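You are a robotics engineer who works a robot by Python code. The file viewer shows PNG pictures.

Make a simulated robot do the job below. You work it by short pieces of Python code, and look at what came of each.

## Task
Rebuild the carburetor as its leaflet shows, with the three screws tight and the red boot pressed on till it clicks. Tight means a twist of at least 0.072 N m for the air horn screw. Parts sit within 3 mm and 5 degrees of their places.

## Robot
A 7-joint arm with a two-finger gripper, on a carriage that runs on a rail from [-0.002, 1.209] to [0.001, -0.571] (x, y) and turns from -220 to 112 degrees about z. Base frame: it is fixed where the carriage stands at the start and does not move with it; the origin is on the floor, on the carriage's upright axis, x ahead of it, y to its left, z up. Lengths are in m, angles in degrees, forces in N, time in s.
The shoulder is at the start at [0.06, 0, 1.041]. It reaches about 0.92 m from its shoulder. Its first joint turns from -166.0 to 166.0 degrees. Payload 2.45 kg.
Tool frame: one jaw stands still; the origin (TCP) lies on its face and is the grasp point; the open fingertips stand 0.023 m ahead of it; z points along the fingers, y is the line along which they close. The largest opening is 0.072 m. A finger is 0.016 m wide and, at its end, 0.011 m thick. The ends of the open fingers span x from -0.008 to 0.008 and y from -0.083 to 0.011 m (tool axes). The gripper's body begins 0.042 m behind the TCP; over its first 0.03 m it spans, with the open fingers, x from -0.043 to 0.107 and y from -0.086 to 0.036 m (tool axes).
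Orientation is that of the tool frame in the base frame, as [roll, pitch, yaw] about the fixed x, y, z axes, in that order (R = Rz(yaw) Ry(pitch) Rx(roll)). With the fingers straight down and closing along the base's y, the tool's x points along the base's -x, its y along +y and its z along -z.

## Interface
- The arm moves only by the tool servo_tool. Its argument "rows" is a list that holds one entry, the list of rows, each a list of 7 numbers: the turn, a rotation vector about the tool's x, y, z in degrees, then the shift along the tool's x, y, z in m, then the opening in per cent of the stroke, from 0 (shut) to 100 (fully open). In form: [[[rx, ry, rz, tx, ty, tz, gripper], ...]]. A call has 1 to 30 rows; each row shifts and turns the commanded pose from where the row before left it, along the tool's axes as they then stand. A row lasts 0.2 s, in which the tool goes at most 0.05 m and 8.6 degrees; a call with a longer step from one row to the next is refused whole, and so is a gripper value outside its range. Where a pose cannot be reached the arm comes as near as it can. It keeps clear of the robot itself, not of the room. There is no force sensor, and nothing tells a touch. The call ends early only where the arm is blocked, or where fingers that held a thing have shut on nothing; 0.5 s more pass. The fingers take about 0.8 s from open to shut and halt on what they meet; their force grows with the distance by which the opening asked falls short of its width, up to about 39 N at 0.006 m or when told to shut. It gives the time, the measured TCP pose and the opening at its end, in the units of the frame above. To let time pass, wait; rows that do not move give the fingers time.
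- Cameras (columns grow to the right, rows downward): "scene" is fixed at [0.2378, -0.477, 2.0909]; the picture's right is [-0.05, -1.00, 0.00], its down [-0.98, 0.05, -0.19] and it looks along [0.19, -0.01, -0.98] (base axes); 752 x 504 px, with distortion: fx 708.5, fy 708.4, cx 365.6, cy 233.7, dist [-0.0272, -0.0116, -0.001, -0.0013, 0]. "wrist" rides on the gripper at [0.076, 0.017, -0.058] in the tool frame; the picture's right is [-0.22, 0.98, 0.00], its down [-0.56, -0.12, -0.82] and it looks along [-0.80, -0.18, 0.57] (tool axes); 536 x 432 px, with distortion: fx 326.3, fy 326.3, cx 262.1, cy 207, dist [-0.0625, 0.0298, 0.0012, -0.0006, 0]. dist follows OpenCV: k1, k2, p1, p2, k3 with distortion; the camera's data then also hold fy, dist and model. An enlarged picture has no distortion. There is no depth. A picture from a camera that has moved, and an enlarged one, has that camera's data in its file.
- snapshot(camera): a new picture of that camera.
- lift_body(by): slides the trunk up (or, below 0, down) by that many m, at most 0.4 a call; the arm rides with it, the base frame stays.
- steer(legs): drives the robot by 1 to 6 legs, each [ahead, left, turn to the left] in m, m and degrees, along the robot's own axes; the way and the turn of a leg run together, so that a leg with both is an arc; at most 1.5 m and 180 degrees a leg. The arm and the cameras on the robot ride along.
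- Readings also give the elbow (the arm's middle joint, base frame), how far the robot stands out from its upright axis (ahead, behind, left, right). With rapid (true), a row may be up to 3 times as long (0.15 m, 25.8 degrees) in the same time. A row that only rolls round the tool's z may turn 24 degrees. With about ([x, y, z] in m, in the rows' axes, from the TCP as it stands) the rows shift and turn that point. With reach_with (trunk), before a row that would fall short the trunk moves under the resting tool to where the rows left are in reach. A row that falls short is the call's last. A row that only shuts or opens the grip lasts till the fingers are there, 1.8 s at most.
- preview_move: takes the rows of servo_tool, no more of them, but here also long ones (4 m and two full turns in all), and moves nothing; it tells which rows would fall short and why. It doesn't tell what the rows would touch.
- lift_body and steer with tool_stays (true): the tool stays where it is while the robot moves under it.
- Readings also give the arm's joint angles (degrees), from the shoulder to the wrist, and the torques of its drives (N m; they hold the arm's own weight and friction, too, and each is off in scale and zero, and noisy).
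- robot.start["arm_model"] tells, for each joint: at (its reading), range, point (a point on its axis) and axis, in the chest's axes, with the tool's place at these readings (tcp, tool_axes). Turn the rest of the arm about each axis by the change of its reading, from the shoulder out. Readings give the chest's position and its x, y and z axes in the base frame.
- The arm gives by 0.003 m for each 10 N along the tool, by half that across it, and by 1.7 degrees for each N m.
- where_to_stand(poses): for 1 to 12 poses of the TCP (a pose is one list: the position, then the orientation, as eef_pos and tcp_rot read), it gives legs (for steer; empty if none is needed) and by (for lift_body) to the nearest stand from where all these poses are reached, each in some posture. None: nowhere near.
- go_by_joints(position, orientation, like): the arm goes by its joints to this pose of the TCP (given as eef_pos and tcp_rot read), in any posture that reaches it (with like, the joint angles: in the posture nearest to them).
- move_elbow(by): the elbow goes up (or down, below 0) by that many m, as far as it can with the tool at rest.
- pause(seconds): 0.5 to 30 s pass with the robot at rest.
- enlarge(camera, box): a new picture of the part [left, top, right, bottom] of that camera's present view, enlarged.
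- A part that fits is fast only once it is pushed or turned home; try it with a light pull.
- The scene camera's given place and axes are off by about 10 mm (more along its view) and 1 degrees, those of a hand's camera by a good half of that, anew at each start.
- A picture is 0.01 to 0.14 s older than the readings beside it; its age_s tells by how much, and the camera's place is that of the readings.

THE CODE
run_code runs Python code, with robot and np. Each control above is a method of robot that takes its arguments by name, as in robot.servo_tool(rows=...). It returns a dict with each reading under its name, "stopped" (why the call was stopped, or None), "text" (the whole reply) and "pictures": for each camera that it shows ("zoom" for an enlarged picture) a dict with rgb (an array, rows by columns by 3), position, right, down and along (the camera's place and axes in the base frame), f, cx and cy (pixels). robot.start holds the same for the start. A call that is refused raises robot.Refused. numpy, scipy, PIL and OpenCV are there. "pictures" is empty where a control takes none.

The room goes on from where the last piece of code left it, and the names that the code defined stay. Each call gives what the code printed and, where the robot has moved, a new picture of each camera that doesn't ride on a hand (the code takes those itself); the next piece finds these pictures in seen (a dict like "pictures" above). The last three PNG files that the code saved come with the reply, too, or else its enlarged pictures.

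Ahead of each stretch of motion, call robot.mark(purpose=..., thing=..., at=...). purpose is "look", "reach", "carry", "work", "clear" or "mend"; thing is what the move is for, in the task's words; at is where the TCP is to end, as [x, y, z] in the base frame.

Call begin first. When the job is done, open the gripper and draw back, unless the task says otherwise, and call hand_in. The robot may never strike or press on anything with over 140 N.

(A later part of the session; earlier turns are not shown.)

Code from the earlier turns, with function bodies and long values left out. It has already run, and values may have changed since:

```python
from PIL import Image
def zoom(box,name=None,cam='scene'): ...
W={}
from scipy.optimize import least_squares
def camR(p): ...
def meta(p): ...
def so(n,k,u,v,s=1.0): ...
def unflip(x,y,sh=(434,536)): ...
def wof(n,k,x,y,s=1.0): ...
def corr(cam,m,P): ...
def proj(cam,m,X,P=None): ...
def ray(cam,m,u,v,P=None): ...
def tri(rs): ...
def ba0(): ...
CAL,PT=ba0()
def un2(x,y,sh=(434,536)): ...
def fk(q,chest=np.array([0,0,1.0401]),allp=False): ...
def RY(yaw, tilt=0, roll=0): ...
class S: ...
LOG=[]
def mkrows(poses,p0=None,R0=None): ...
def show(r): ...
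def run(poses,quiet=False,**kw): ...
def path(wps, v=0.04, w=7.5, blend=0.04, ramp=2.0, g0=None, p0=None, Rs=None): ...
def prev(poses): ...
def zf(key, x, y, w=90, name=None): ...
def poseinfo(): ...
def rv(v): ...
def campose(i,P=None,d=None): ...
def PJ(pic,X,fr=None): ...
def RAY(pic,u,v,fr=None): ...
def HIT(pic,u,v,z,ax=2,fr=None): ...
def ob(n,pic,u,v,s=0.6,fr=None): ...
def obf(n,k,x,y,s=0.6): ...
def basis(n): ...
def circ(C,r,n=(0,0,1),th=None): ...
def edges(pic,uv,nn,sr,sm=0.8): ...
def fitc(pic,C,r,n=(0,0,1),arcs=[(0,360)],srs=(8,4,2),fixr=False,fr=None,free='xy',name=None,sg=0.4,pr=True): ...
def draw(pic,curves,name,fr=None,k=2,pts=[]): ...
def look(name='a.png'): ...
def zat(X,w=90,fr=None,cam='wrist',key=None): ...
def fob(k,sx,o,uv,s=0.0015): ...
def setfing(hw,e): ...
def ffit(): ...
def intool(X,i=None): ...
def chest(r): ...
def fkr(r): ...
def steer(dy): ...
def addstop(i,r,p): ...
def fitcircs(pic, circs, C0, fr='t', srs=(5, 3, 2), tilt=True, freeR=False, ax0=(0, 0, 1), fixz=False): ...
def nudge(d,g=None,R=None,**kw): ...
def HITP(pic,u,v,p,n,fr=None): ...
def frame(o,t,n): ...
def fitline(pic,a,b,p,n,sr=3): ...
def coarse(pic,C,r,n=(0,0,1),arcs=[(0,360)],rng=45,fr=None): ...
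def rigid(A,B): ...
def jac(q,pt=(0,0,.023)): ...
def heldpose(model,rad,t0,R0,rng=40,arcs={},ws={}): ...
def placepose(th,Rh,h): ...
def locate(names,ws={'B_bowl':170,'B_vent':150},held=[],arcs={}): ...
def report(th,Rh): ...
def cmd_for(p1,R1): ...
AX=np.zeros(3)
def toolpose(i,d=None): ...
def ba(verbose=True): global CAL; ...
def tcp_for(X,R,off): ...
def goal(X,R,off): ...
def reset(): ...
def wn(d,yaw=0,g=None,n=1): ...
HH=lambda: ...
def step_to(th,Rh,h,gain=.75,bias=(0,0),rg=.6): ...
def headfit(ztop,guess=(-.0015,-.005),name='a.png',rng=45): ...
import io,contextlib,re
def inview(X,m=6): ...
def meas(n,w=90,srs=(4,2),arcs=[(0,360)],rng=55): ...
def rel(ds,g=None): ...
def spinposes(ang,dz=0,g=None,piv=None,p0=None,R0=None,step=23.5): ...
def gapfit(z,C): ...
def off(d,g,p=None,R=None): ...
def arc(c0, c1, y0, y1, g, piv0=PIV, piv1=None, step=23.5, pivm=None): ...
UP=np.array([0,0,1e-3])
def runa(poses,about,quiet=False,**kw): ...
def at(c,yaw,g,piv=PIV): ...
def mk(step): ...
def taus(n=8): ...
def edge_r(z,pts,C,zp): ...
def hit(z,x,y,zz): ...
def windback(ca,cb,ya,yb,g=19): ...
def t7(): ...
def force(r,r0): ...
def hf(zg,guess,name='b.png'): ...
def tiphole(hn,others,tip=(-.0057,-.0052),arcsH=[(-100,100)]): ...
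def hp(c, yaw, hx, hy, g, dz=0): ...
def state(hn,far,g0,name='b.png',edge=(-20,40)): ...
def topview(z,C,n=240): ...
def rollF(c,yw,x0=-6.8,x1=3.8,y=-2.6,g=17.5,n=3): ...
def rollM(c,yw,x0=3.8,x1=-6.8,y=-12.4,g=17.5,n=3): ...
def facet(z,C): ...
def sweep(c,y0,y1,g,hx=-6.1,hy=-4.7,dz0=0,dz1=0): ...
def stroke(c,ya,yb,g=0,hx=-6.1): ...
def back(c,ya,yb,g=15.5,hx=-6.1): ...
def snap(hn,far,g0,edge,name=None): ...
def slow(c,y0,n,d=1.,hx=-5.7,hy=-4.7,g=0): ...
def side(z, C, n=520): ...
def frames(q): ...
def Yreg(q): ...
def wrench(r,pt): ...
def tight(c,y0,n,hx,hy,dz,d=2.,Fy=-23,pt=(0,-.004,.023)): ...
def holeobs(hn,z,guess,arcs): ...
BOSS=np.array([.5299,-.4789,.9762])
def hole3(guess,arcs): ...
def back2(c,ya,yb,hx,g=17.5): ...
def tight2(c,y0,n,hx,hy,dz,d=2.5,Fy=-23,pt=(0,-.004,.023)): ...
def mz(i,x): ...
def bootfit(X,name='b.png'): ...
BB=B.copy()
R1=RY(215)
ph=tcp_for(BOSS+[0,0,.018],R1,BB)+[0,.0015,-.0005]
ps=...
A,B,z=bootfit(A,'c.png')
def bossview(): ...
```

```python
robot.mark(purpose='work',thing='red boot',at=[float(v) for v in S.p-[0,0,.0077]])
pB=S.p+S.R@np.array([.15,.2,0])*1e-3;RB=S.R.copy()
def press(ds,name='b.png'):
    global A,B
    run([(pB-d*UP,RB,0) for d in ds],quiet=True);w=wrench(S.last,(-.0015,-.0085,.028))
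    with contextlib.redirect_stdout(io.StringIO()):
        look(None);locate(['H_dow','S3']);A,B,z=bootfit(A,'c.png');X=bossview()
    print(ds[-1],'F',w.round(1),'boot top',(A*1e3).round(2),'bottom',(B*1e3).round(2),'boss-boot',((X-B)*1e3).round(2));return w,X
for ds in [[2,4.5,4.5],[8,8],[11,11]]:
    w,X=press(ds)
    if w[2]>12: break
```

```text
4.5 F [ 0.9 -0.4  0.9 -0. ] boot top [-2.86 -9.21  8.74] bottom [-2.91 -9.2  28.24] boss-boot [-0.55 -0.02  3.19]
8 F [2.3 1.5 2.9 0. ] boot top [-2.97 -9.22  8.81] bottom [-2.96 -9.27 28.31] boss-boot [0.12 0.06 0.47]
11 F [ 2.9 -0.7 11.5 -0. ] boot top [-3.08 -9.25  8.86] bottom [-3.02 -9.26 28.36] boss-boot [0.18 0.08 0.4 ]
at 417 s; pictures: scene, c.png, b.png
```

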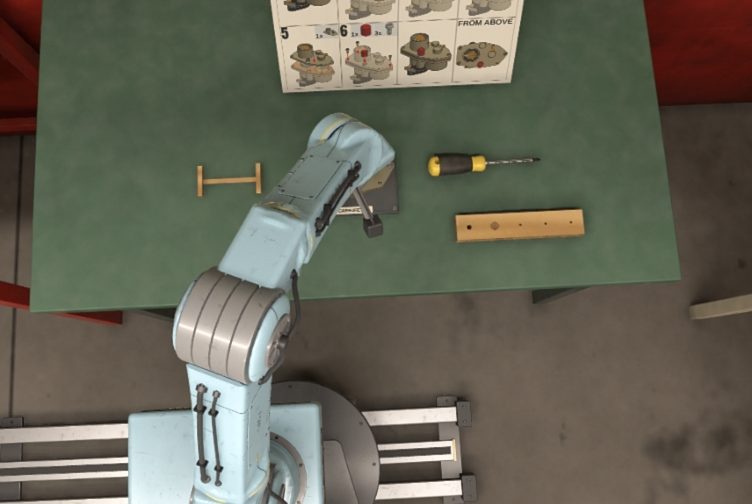

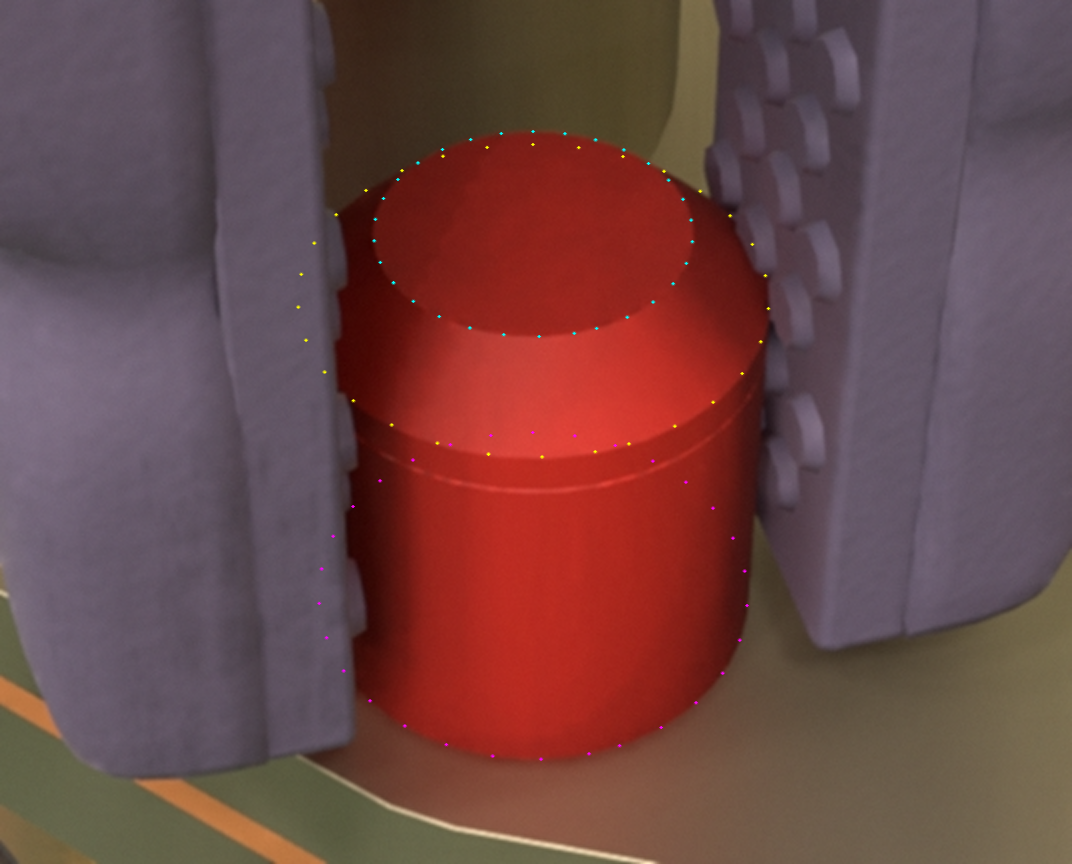

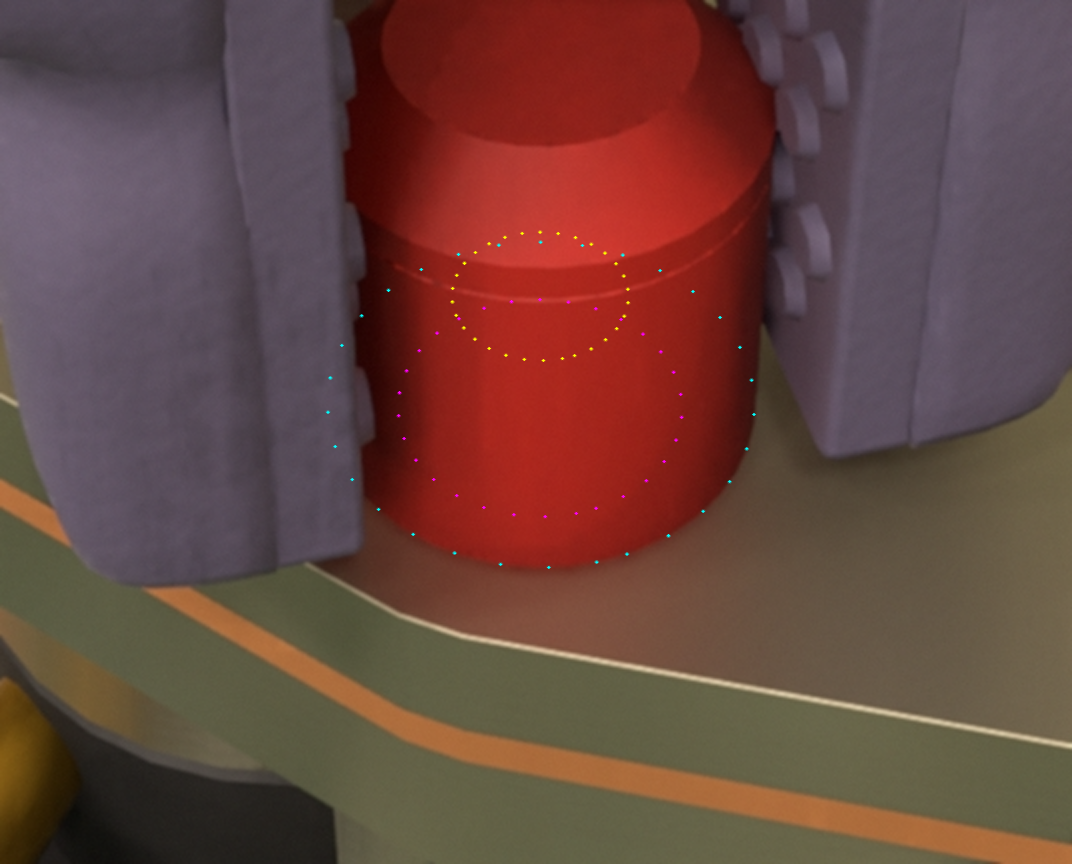

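```python
for ds in [[14,14],[17,17]]:
    w,X=press(ds)
```

```text
14 F [ 2.3 -1.6 18.3  0. ] boot top [-3.17 -9.27  8.89] bottom [-3.07 -9.25 28.39] boss-boot [0.22 0.08 0.36]
17 F [ 4.2 -0.2 26.7  0. ] boot top [-3.3  -9.34  8.91] bottom [-3.14 -9.25 28.41] boss-boot [0.32 0.17 0.25]
at 418 s; pictures: scene, c.png, b.png
```

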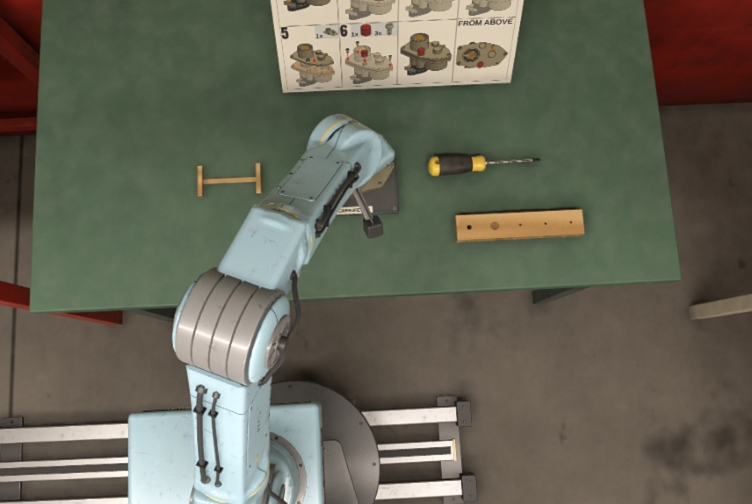

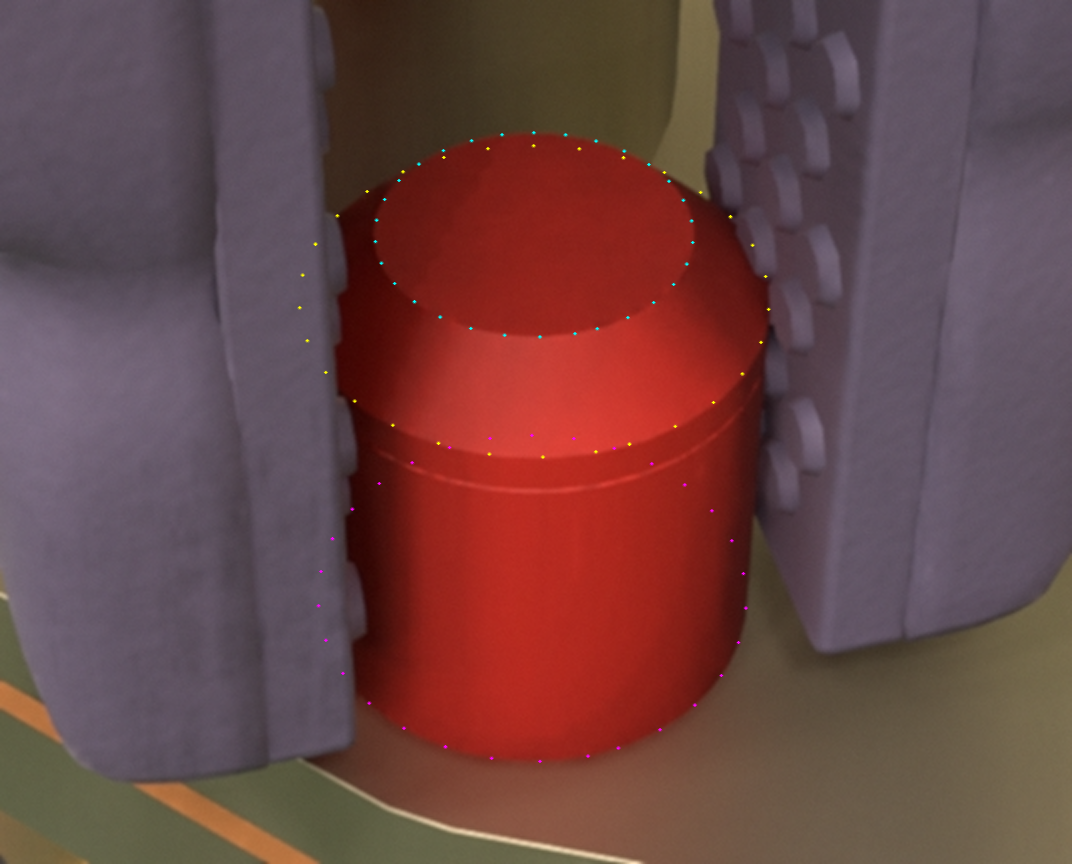

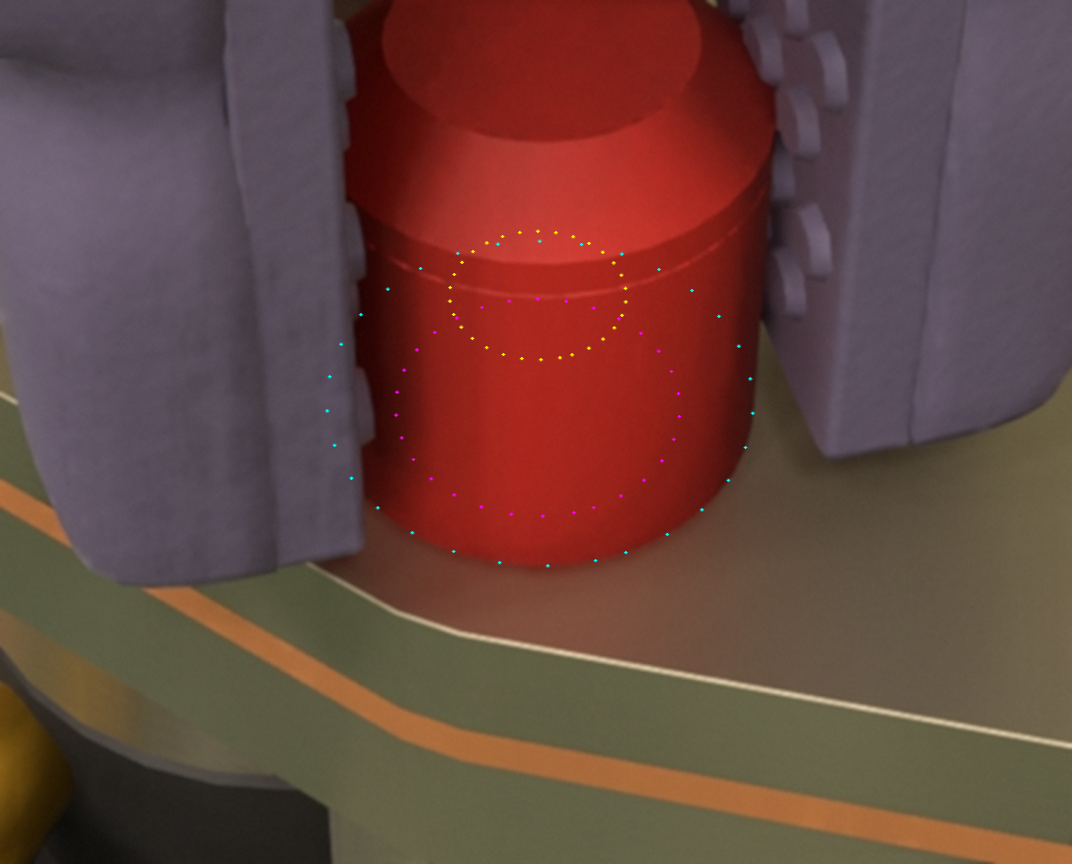

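```python
w,X=press([12,8,6,5.2,5.2])
```

```text
5.2 F [ 3.9  1.4 -9.5 -0.1] boot top [-3.24 -9.28  8.82] bottom [-3.15 -9.26 28.32] boss-boot [0.25 0.1  0.36]
at 419 s; pictures: scene, c.png, b.png
```

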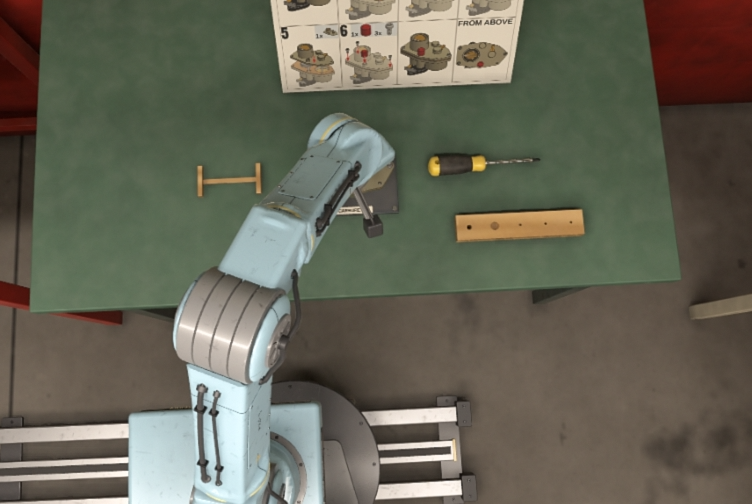

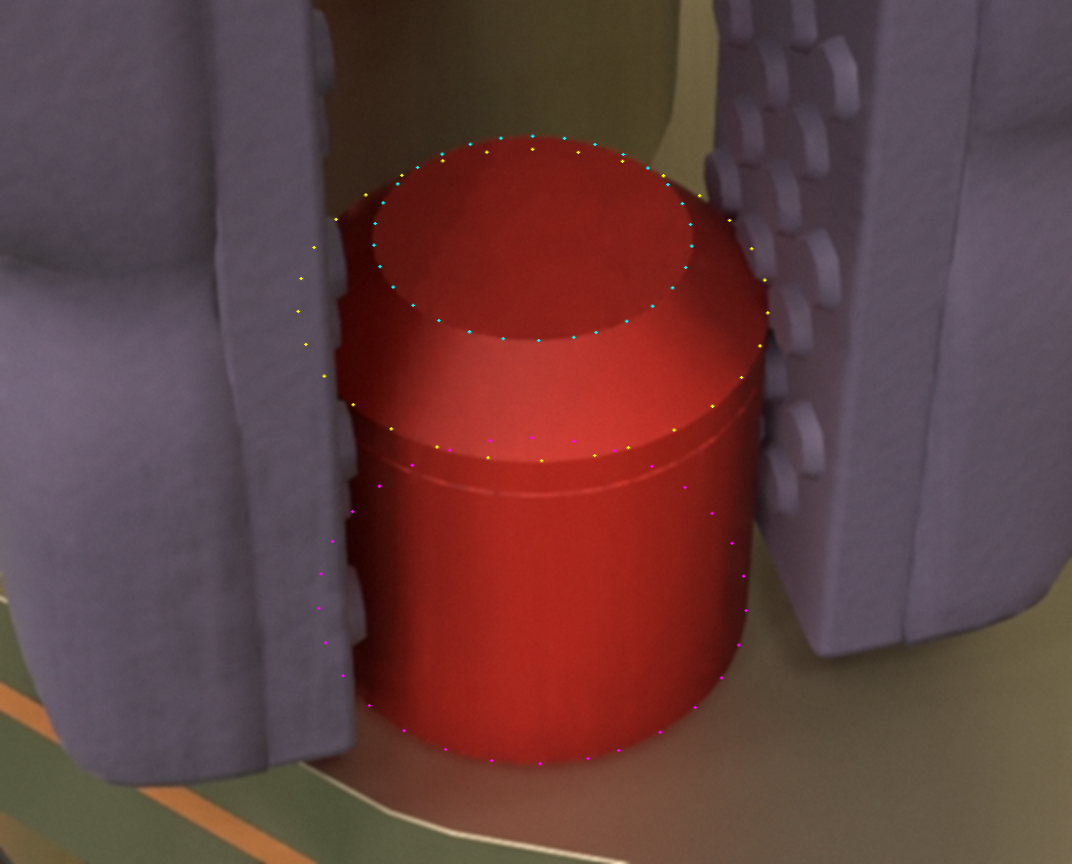

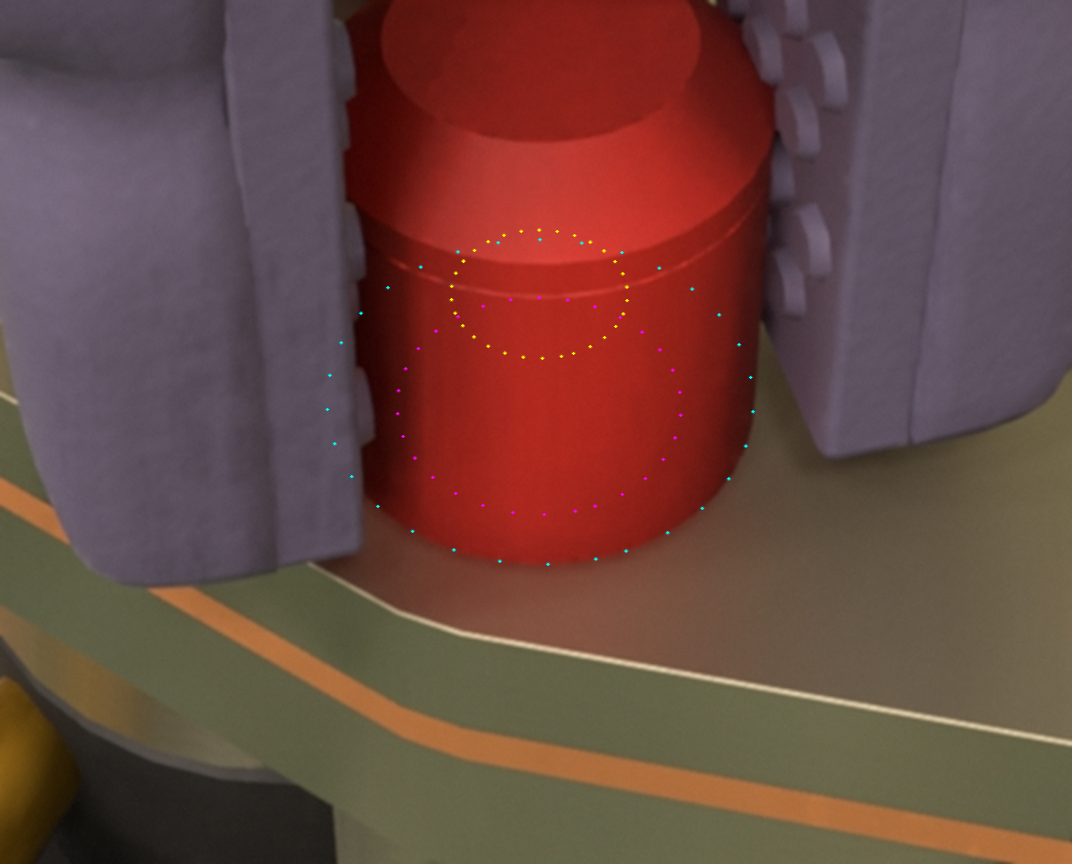

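```python
pend=np.array([.43,-.40,1.13])
robot.mark(purpose='clear',thing='red boot',at=[float(v) for v in pend])
pn=pB-7.8*UP+RB@np.array([-.8,0,0])*1e-3
run([(pn,RB,0),(pn,RB,0),(pn,RB,35),(pn+RB@np.array([0,2,-2])*1e-3,RB,35),(pn+RB@np.array([.5,2.5,-14])*1e-3,RB,36),(pn+RB@np.array([3,6,-32])*1e-3,RB,45),(pn+RB@np.array([10,14,-48])*1e-3,RB,70)])
look('a.png');locate(['H_dow','S3','S1'])
X=intool(BOSS+[0,0,.0199]);A,B,z=bootfit(X,'b.png');print('boot bottom vs boss base',((B-intool(BOSS))*1e3).round(2))
```

```text
t 421.3 pos [0.5083, -0.4663, 1.0516] rot [-179.9, 0.1, -145.0] open 0.0504 | err mm [-0.5 -1.6 -0.7] deg [-0.02 -0.14 -0.  ] stopped None
   q [11.9, 23.6, -12.2, 103.8, -10.6, 62.2, -78.3] tau [1.79, -24.69, -0.66, -8.34, 0.09, 0.02, 0.0] chest [0.0008, -0.2968, 1.0413]
stop 294 vs cmd mm: fk [-1.4 -0.1  0.7] read [-0.5 -1.6 -0.7] cam [-0.1 -2.7  1. ] rot [ 0.04 -0.13  0.02]
H_dow [ 532.19 -523.39  976.24] D 5.7 inl 116 / 120 med 0.22
S3 [ 537.35 -417.61  980.  ] D 5.75 inl 93 / 120 med 0.28
S1 [ 561.4  -541.37  980.1 ] D 5.74 inl 87 / 120 med 0.16
located: true-cmd mm [-3.04 -2.4   0.69] deg [-0.01 -0.07  0.07] res [-0.6 -1.4  0.3 -0.5  0.7  0.6 -0.3  2.3  0.7 -0.7 -0.4 -1.9]
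 [-13.87 -24.34  56.91] D 12.15 inl 108 / 120 med 0.01
 [-13.06 -24.03  75.41] D 18.0 inl 44 / 44 med 0.01
top [-13.13 -24.04  55.91] bottom [-13.06 -24.03  75.41]
boot bottom vs boss base [-0.19 -0.54 -1.4 ]
at 421 s; pictures: scene, a.png, b.png
```

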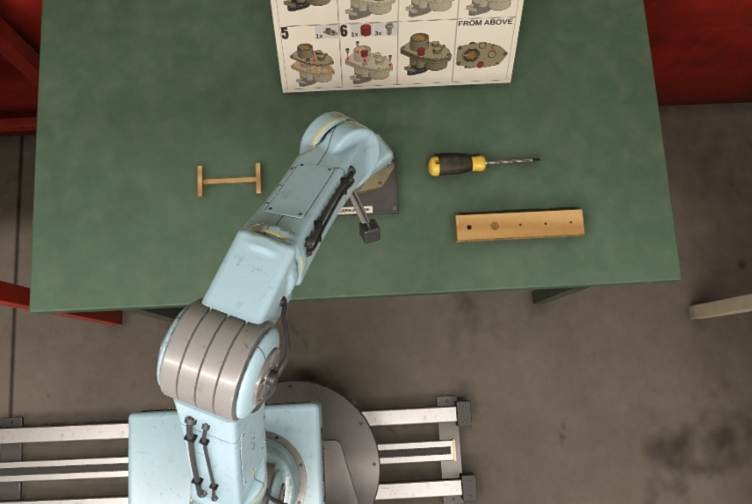

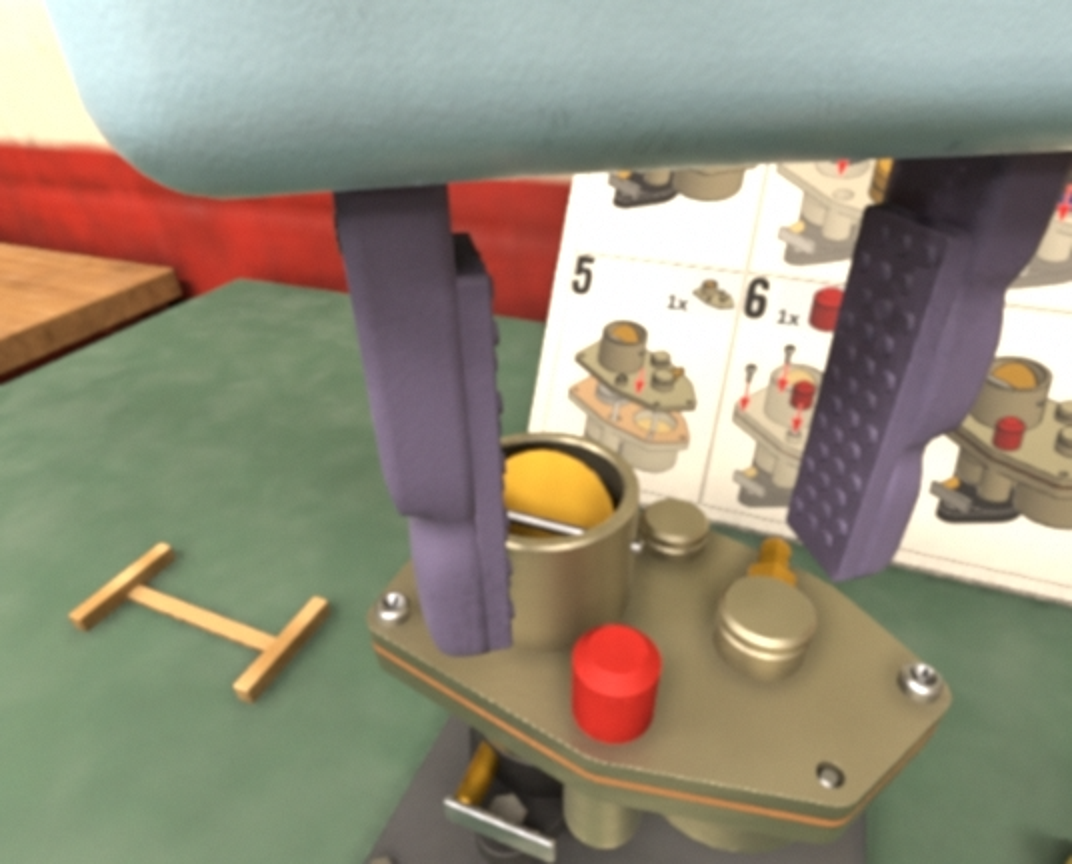

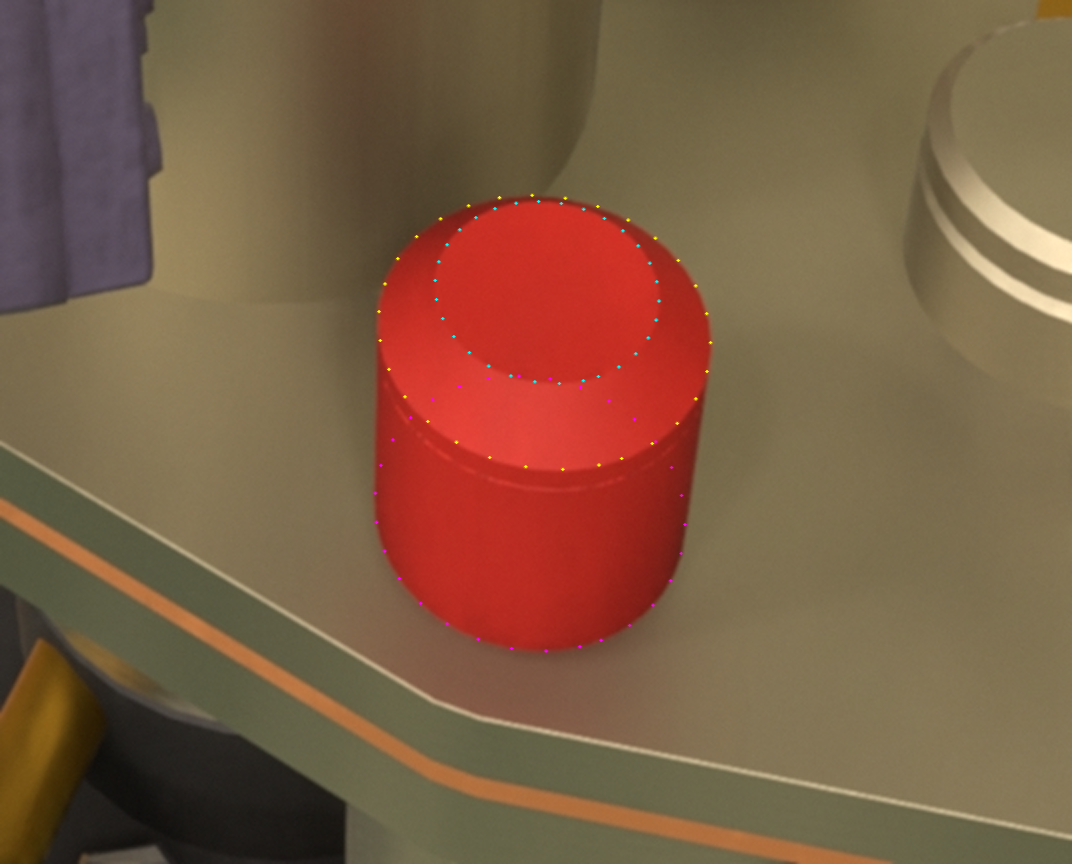

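```python
reset();locate(['H_dow','S3'])
Cb,_=fitc(z,BOSS+[0,0,.0005],.009,arcs=[(150,280)],srs=(8,4,2),fixr=True,free='z');print('bottom above plate',(Cb[2]-BOSS[2])*1e3)
Ct,_=fitc(z,BOSS+[0,0,.020],.006,srs=(8,4,2),fixr=True,free='z');print('top above plate',(Ct[2]-BOSS[2])*1e3)
def hw(z,x,y,zz): return HIT(z,*unflip(x,y,z['rgb'].shape[:2]),zz)
print('edge now',[hw(z,x,y,.9762).round(4) for x,y in [(437,700),(483,717)]])
# same corner points while the boot was held down (stop 293)
zt=zat(np.array([-.003,-.009,.030]),140,'t');zt=dict(zt);p,R=toolpose(293)
print('edge then',[(p+R@hit(zt,x,y,intool(BOSS,293)[2])).round(4) for x,y in [(400,611),(462,632)]],'boot front then',(p+R@hit(zt,548,564,intool(BOSS,293)[2])).round(4))
print('boot front now',hw(z,546,651,.9762).round(4), np.linalg.norm(hw(z,546,651,.9762)[:2]-BOSS[:2]),np.linalg.norm((p+R@hit(zt,548,564,intool(BOSS,293)[2]))[:2]-BOSS[:2]))
```

```text
H_dow [ 532.19 -523.39  976.24] D 5.7 inl 116 / 120 med 0.23
S3 [ 537.35 -417.61  980.  ] D 5.76 inl 96 / 120 med 0.26
located: true-cmd mm [-3.1  -2.35  0.68] deg [-0.05 -0.12  0.12] res [-0.7 -1.4  0.3 -1.   0.1  1.1 -0.2  0.4  0.2 -0.5]
 [ 529.9  -478.9   978.18] D 18.0 inl 11 / 44 med 0.88
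bottom above plate 1.979402134690944
 [ 529.9  -478.9   997.67] D 12.0 inl 29 / 120 med 0.83
top above plate 21.471672768044847
edge now [array([ 0.518 , -0.4778,  0.9762]), array([ 0.518 , -0.4805,  0.9762])]
edge then [array([ 0.518 , -0.4778,  0.9762]), array([ 0.5179, -0.4804,  0.9762])] boot front then [ 0.5221 -0.4823  0.9762]
boot front now [ 0.5229 -0.4826  0.9762] 0.007884287508857845 0.008467059705137593
at 421 s; pictures: 1178_zoom.png, 1179_zoom.png, 1180_zoom.png
```

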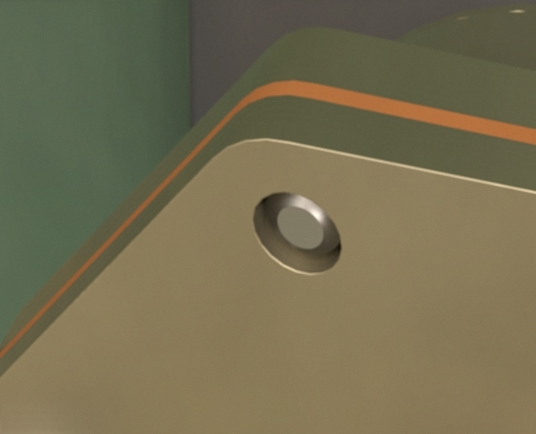

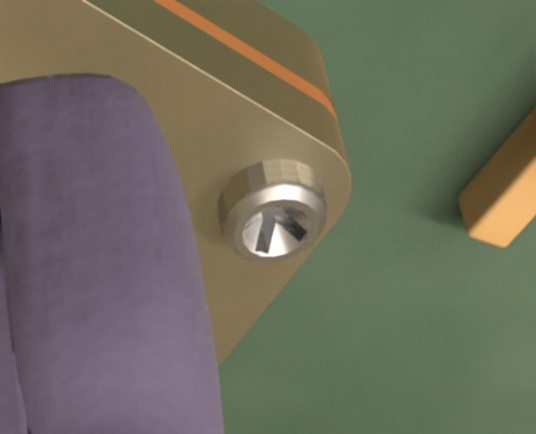

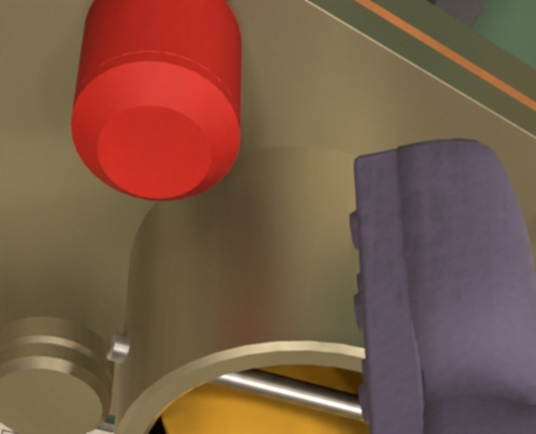

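```python
def multifit(z,C0,rings,fr=None,tilt=False):
    C=np.array(C0,float);n=np.array([0,0,1.])
    for sr in (8,4,2):
        data=[]
        for h,r,arcs in rings:
            th=np.radians(np.concatenate([np.arange(a,b,2.) for a,b in arcs]));cc=lambda C,t,h=h,r=r:C+np.c_[r*np.cos(t),r*np.sin(t),0*t+h]
            uv=PJ(z,cc(C,th),fr);tg=PJ(z,cc(C,th+1e-3),fr)-uv;nn=np.c_[tg[:,1],-tg[:,0]];nn/=np.linalg.norm(nn,axis=1)[:,None];e,ok=edges(z,uv,nn,sr);data.append((cc,th,e,nn,ok))
        f=lambda x:np.concatenate([((PJ(z,cc(C+x,th),fr)-e)*nn).sum(1)[ok] for cc,th,e,nn,ok in data])
        s=least_squares(f,np.zeros(3),loss='cauchy',f_scale=max(.4,sr/6),x_scale=1e-3);C=C+s.x
    print('inl',(abs(s.fun)<1).sum(),len(s.fun),np.median(abs(s.fun)).round(2));return C,[cc(C,th[::3]) for cc,th,*_ in data]
RG=[(.0195,.006,[(0,360)]),(.0165,.009,[(120,320)]),(0,.009,[(140,290)])]
reset();locate(['H_dow','S3','fcap'])
zb=zat(BOSS+[0,0,.011],90);Cw,cv=multifit(zb,BOSS+[.0004,-.0003,.0014],RG);print('now',((Cw-BOSS)*1e3).round(2))
draw(zb,cv+[circ(BOSS+[0,0,.0005],.009)[::3]],'b.png')
Cw2,cv=multifit(W['boot212'],PT['boot']-[0,0,.0195],[(.0195,.006,[(0,360)]),(.0165,.009,[(100,280)]),(0,.009,[(120,260)])]);print('on the table',Cw2.round(4),PT['boot'])
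zl=zat([.78,-.62,.915],110);Image.fromarray(zl['rgb'][::-1,::-1]).resize((1072,864),Image.BICUBIC).save('a.png')
```

```text
H_dow [ 532.19 -523.39  976.24] D 5.7 inl 116 / 120 med 0.24
S3 [ 537.35 -417.61  980.  ] D 5.76 inl 94 / 120 med 0.24
fcap [ 560.99 -505.4   989.35] D 19.46 inl 100 / 120 med 0.17
located: true-cmd mm [-3.16 -2.35  0.75] deg [-0.06 -0.15  0.11] res [-0.7 -1.4  0.4 -1.2 -0.3  1.   0.6  0.   0.2 -1.  -1.   0.8]
inl 335 338 0.25
now [ 0.21 -0.34  1.83]
inl 303 314 0.26
on the table [ 0.6601 -0.3506  0.8586] [ 0.6599 -0.3506  0.8783]
at 421 s; pictures: b.png, a.png
```

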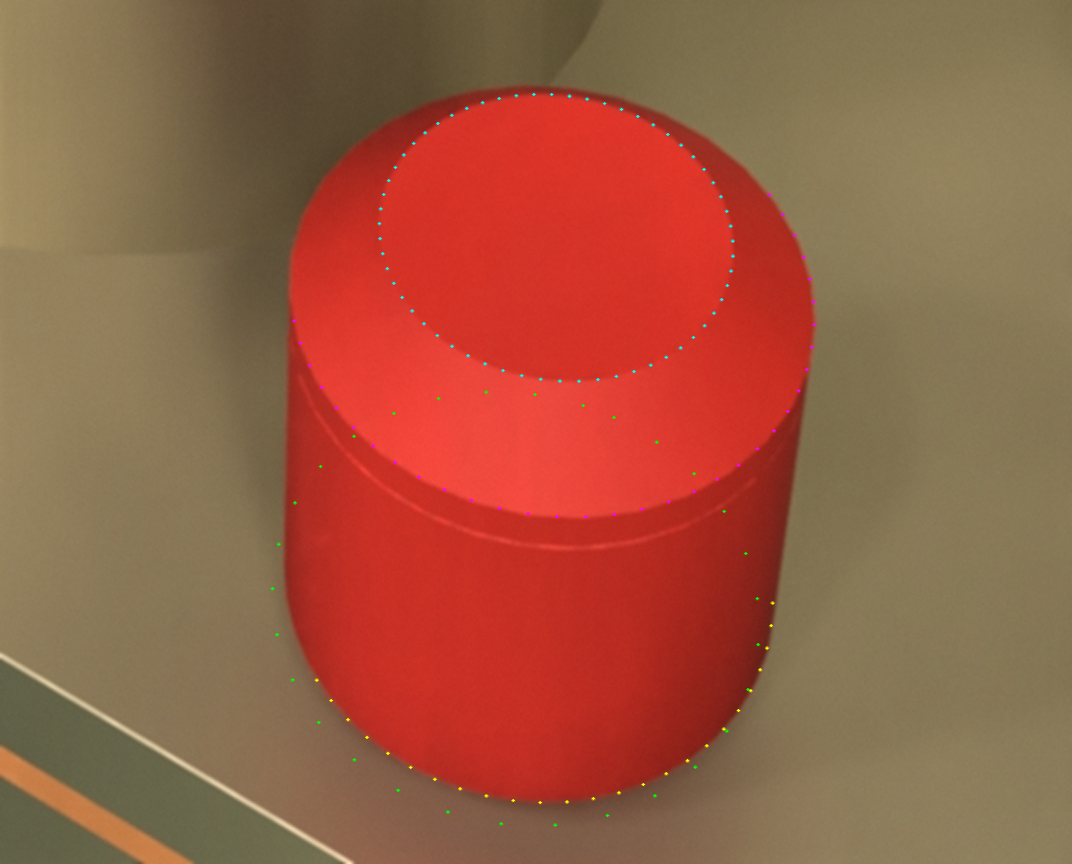

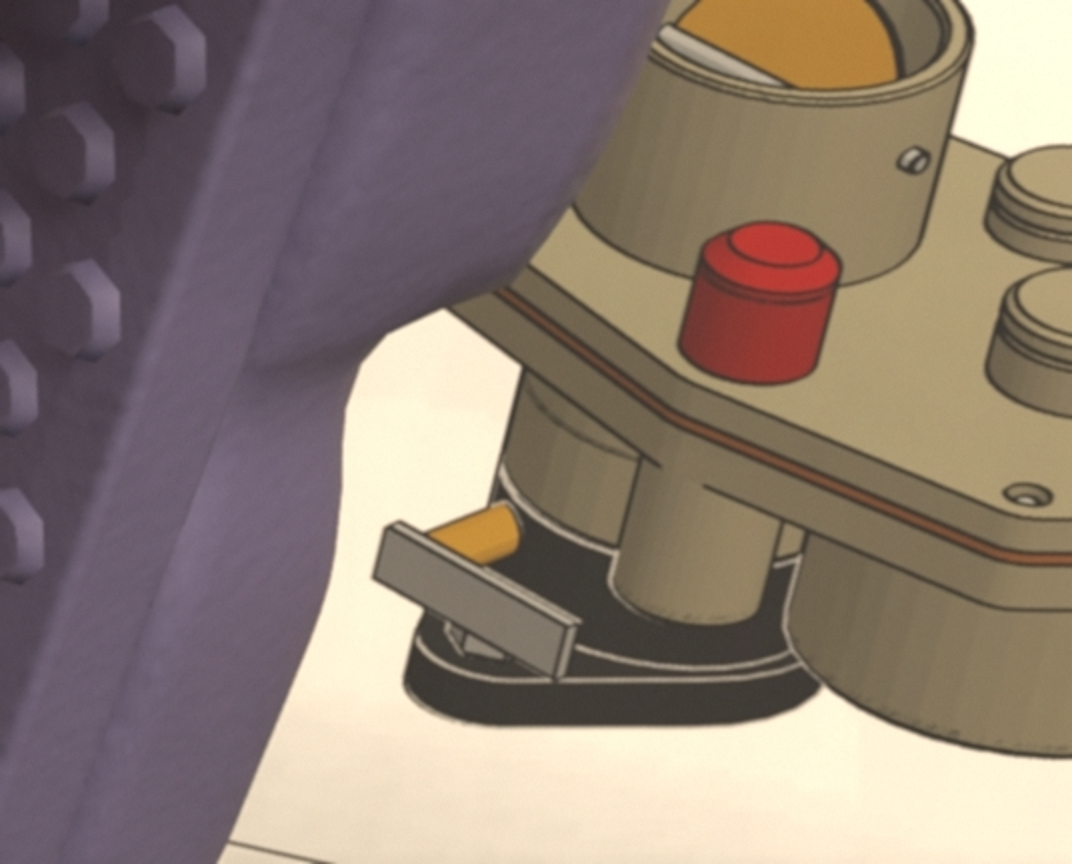

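```python
top=Cw+[0,0,.0195]
pg=goal(top,RB,np.array([-.0018,-.0115,.0098]));print(pg,pB-7.8*UP)
robot.mark(purpose='mend',thing='red boot',at=[float(v) for v in pg])
ps=path([(pg+[0,0,.022],RB,36),(pg,RB,36)],v=.02,blend=.012);ps.append(ps[-1])
for p,R,g in ps: print(np.round(RB.T@(p-pg)*1e3,1),round(g))
ps=ps[:1]+[(pg+[0,0,.030]+.3*(ps[0][0]-pg)*[1,1,0],RB,40),(pg+[0,0,.019],RB,36),(pg+[0,0,.019],RB,36)]
run(ps);look(None);locate(['H_dow','S3'])
zb=zat(BOSS+[0,0,.011],110);Cw,cv=multifit(zb,Cw,RG);print('now',((Cw-BOSS)*1e3).round(2));draw(zb,cv,'b.png');print(intool(Cw+[0,0,.0195])*1e3)
```

```text
[ 0.5252 -0.4685  1.0066] [ 0.5244 -0.4708  1.0043]
[  9.   10.1 -41.1] 63
[  4.6   5.2 -31.8] 50
[  0.3   0.4 -16.9] 36
[ 0.   0.  -5.7] 36
[0. 0. 0.] 36
[0. 0. 0.] 36
t 422.3 pos [0.5224, -0.4708, 1.0249] rot [-179.9, 0.1, -145.0] open 0.0253 | err mm [-2.8 -2.3 -0.7] deg [-0.02 -0.14 -0.  ] stopped None
   q [11.0, 27.7, -13.7, 102.7, -7.5, 59.0, -78.9] tau [2.03, -26.4, -0.63, -7.37, 0.2, -0.12, 0.04] chest [-0.0006, -0.2977, 1.042]
stop 295 vs cmd mm: fk [-4.4 -2.1  0.3] read [-2.8 -2.3 -0.7] cam [-3.4 -5.  -0.3] rot [ 0.02 -0.12 -0.01]
H_dow [ 531.46 -524.23  976.24] D 5.75 inl 117 / 120 med 0.25
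S3 [ 536.62 -417.77  980.  ] D 5.81 inl 104 / 120 med 0.24
located: true-cmd mm [-4.2  -3.13 -0.35] deg [-0.05 -0.12  0.08] res [ 0.5 -0.7 -0.4 -0.8 -0.   1.  -0.1  0.3  0.1 -0.4]
inl 322 336 0.27
now [ 0.17 -0.29  1.81]
[ -3.0533 -11.3542  27.7353]
at 422 s; pictures: scene, b.png
```

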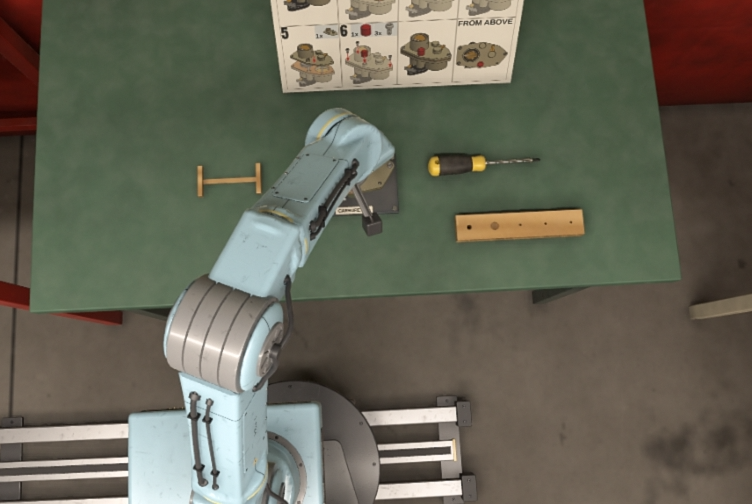

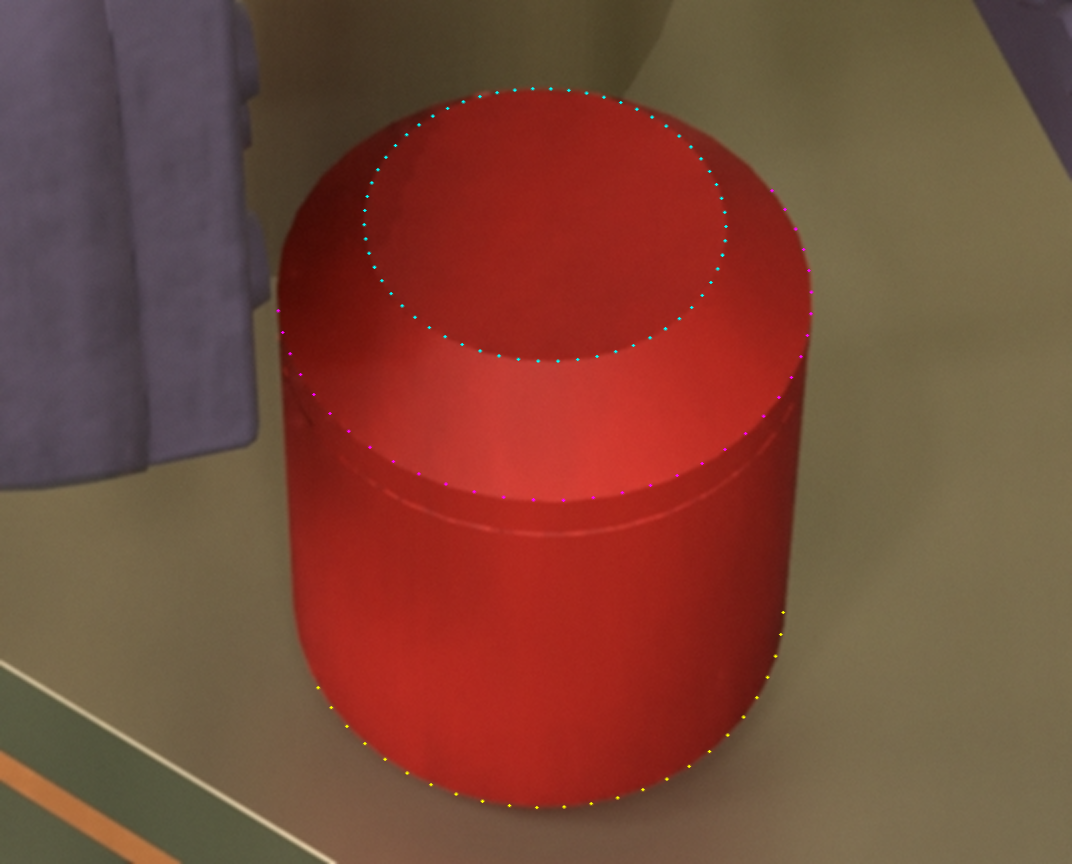

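```python
p0=S.p.copy()
run([(p0+RB@np.array(d)*1e-3,RB,g) for d,g in [([-.7,.4,3],36),([-.7,.4,11],36),([-.7,-.3,16],36),([-.7,-1.5,17.8],36),([-.7,-1.5,17.8],36),([-.7,-1.5,17.8],0)]])
def bstate(name='b.png'):
    global Cw,Bt
    w=wrench(S.last,(-.001,-.0085,.028))
    with contextlib.redirect_stdout(io.StringIO()):
        look(None);locate(['H_dow','S3']);p,R=toolpose(len(LOG))
        z=zat(Bt-[0,0,.010],130,'t');Bt,cv=multifit(z,Bt,[(-.0195,.006,[(0,360)]),(-.0165,.009,[(-60,55)]),(0,.009,[(-60,55)])],'t')
    Cw=p+R@Bt;print('F',w[:3].round(1),'boot-boss',((Cw-BOSS)*1e3).round(2),'in tool',(Bt*1e3).round(2),'cmd z',round(S.p[2]*1e3,2))
    if name: draw(z,cv,name,'t')
    return w
Bt=np.array([-.0022,-.0093,.0294]);w=bstate()
p1=S.p.copy();run([(p1+2*UP,RB,0),(p1+3*UP,RB,0),(p1+3*UP,RB,0)],quiet=True);w=bstate()
```

```text
t 424.0 pos [0.5259, -0.4709, 1.0092] rot [-179.9, 0.1, -145.0] open 0.0168 | err mm [-0.7 -1.6  1.4] deg [-0.02 -0.14 -0.  ] stopped None
   q [11.3, 29.3, -13.2, 103.4, -6.2, 56.3, -78.4] tau [1.9, -27.17, -0.59, -7.56, 0.2, -0.07, 0.03] chest [-0.0004, -0.2976, 1.042]
F [ 0.   0.2 -0.8] boot-boss [-0.01  0.49  1.85] in tool [-1.55 -9.24 30.03] cmd z 1007.77
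F [-0.   0.1 -0. ] boot-boss [-0.05  0.48  4.43] in tool [-1.56 -9.18 30.05] cmd z 1010.77
at 425 s; pictures: scene, b.png
```

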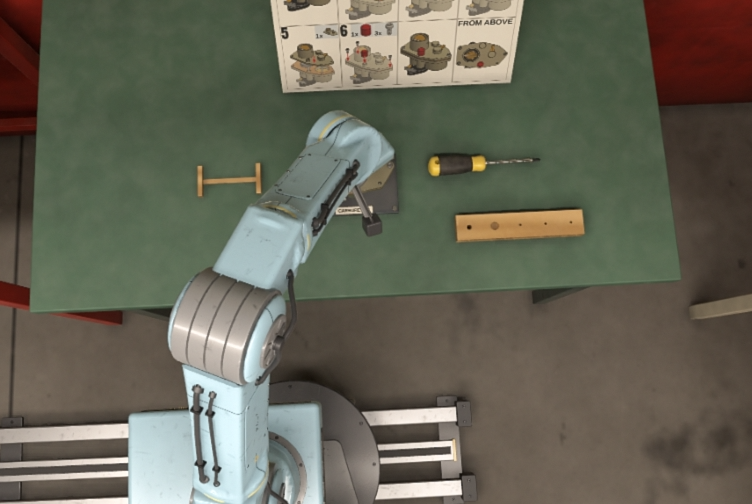

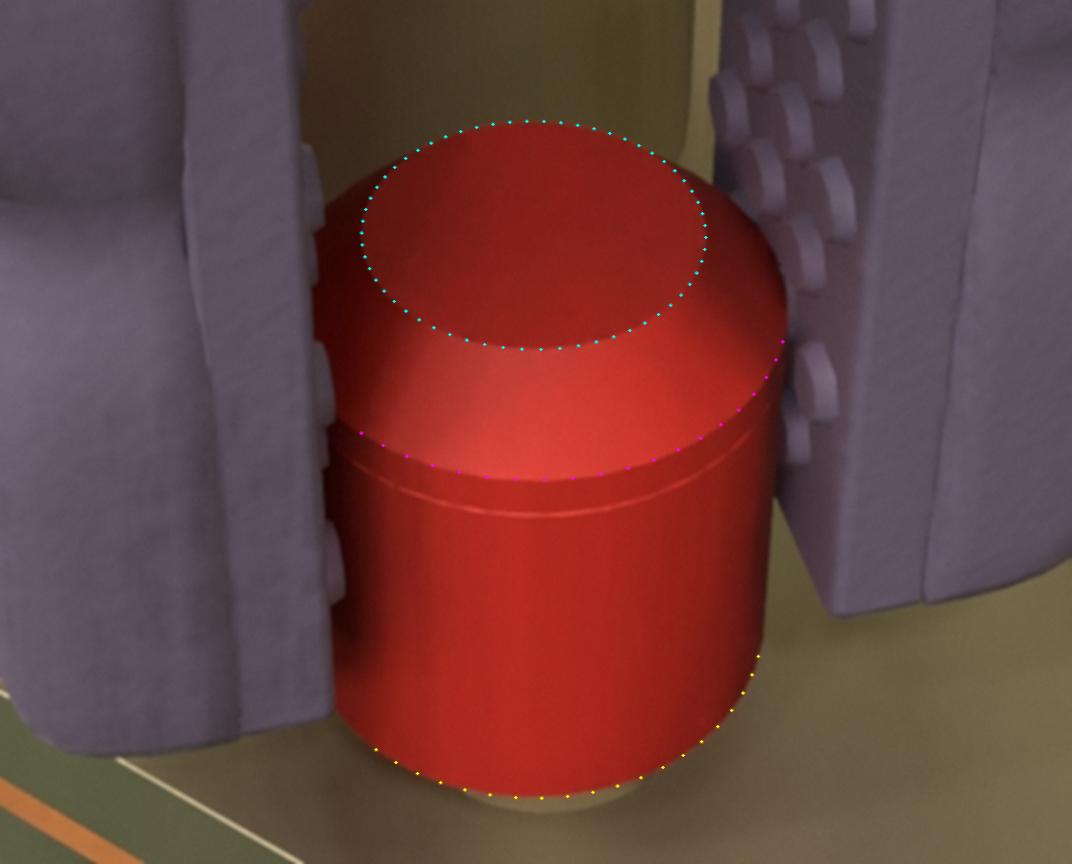

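```python
p1=S.p.copy();dxy=np.array([.05,-.45,0])*1e-3
run([(p1+4*UP,RB,0),(p1+11*UP+dxy/2,RB,0),(p1+13*UP+dxy,RB,0),(p1+13*UP+dxy,RB,0),(p1+9*UP+dxy,RB,0),(p1+2*UP+dxy,RB,0),(p1-1.8*UP+dxy,RB,0),(p1-1.8*UP+dxy,RB,0)],quiet=True);w=bstate()
```

```text
F [-0.4 -0.1  0.8] boot-boss [0.19 0.36 3.63] in tool [-1.56 -9.18 30.05] cmd z 1008.97
at 427 s; pictures: scene, b.png
```

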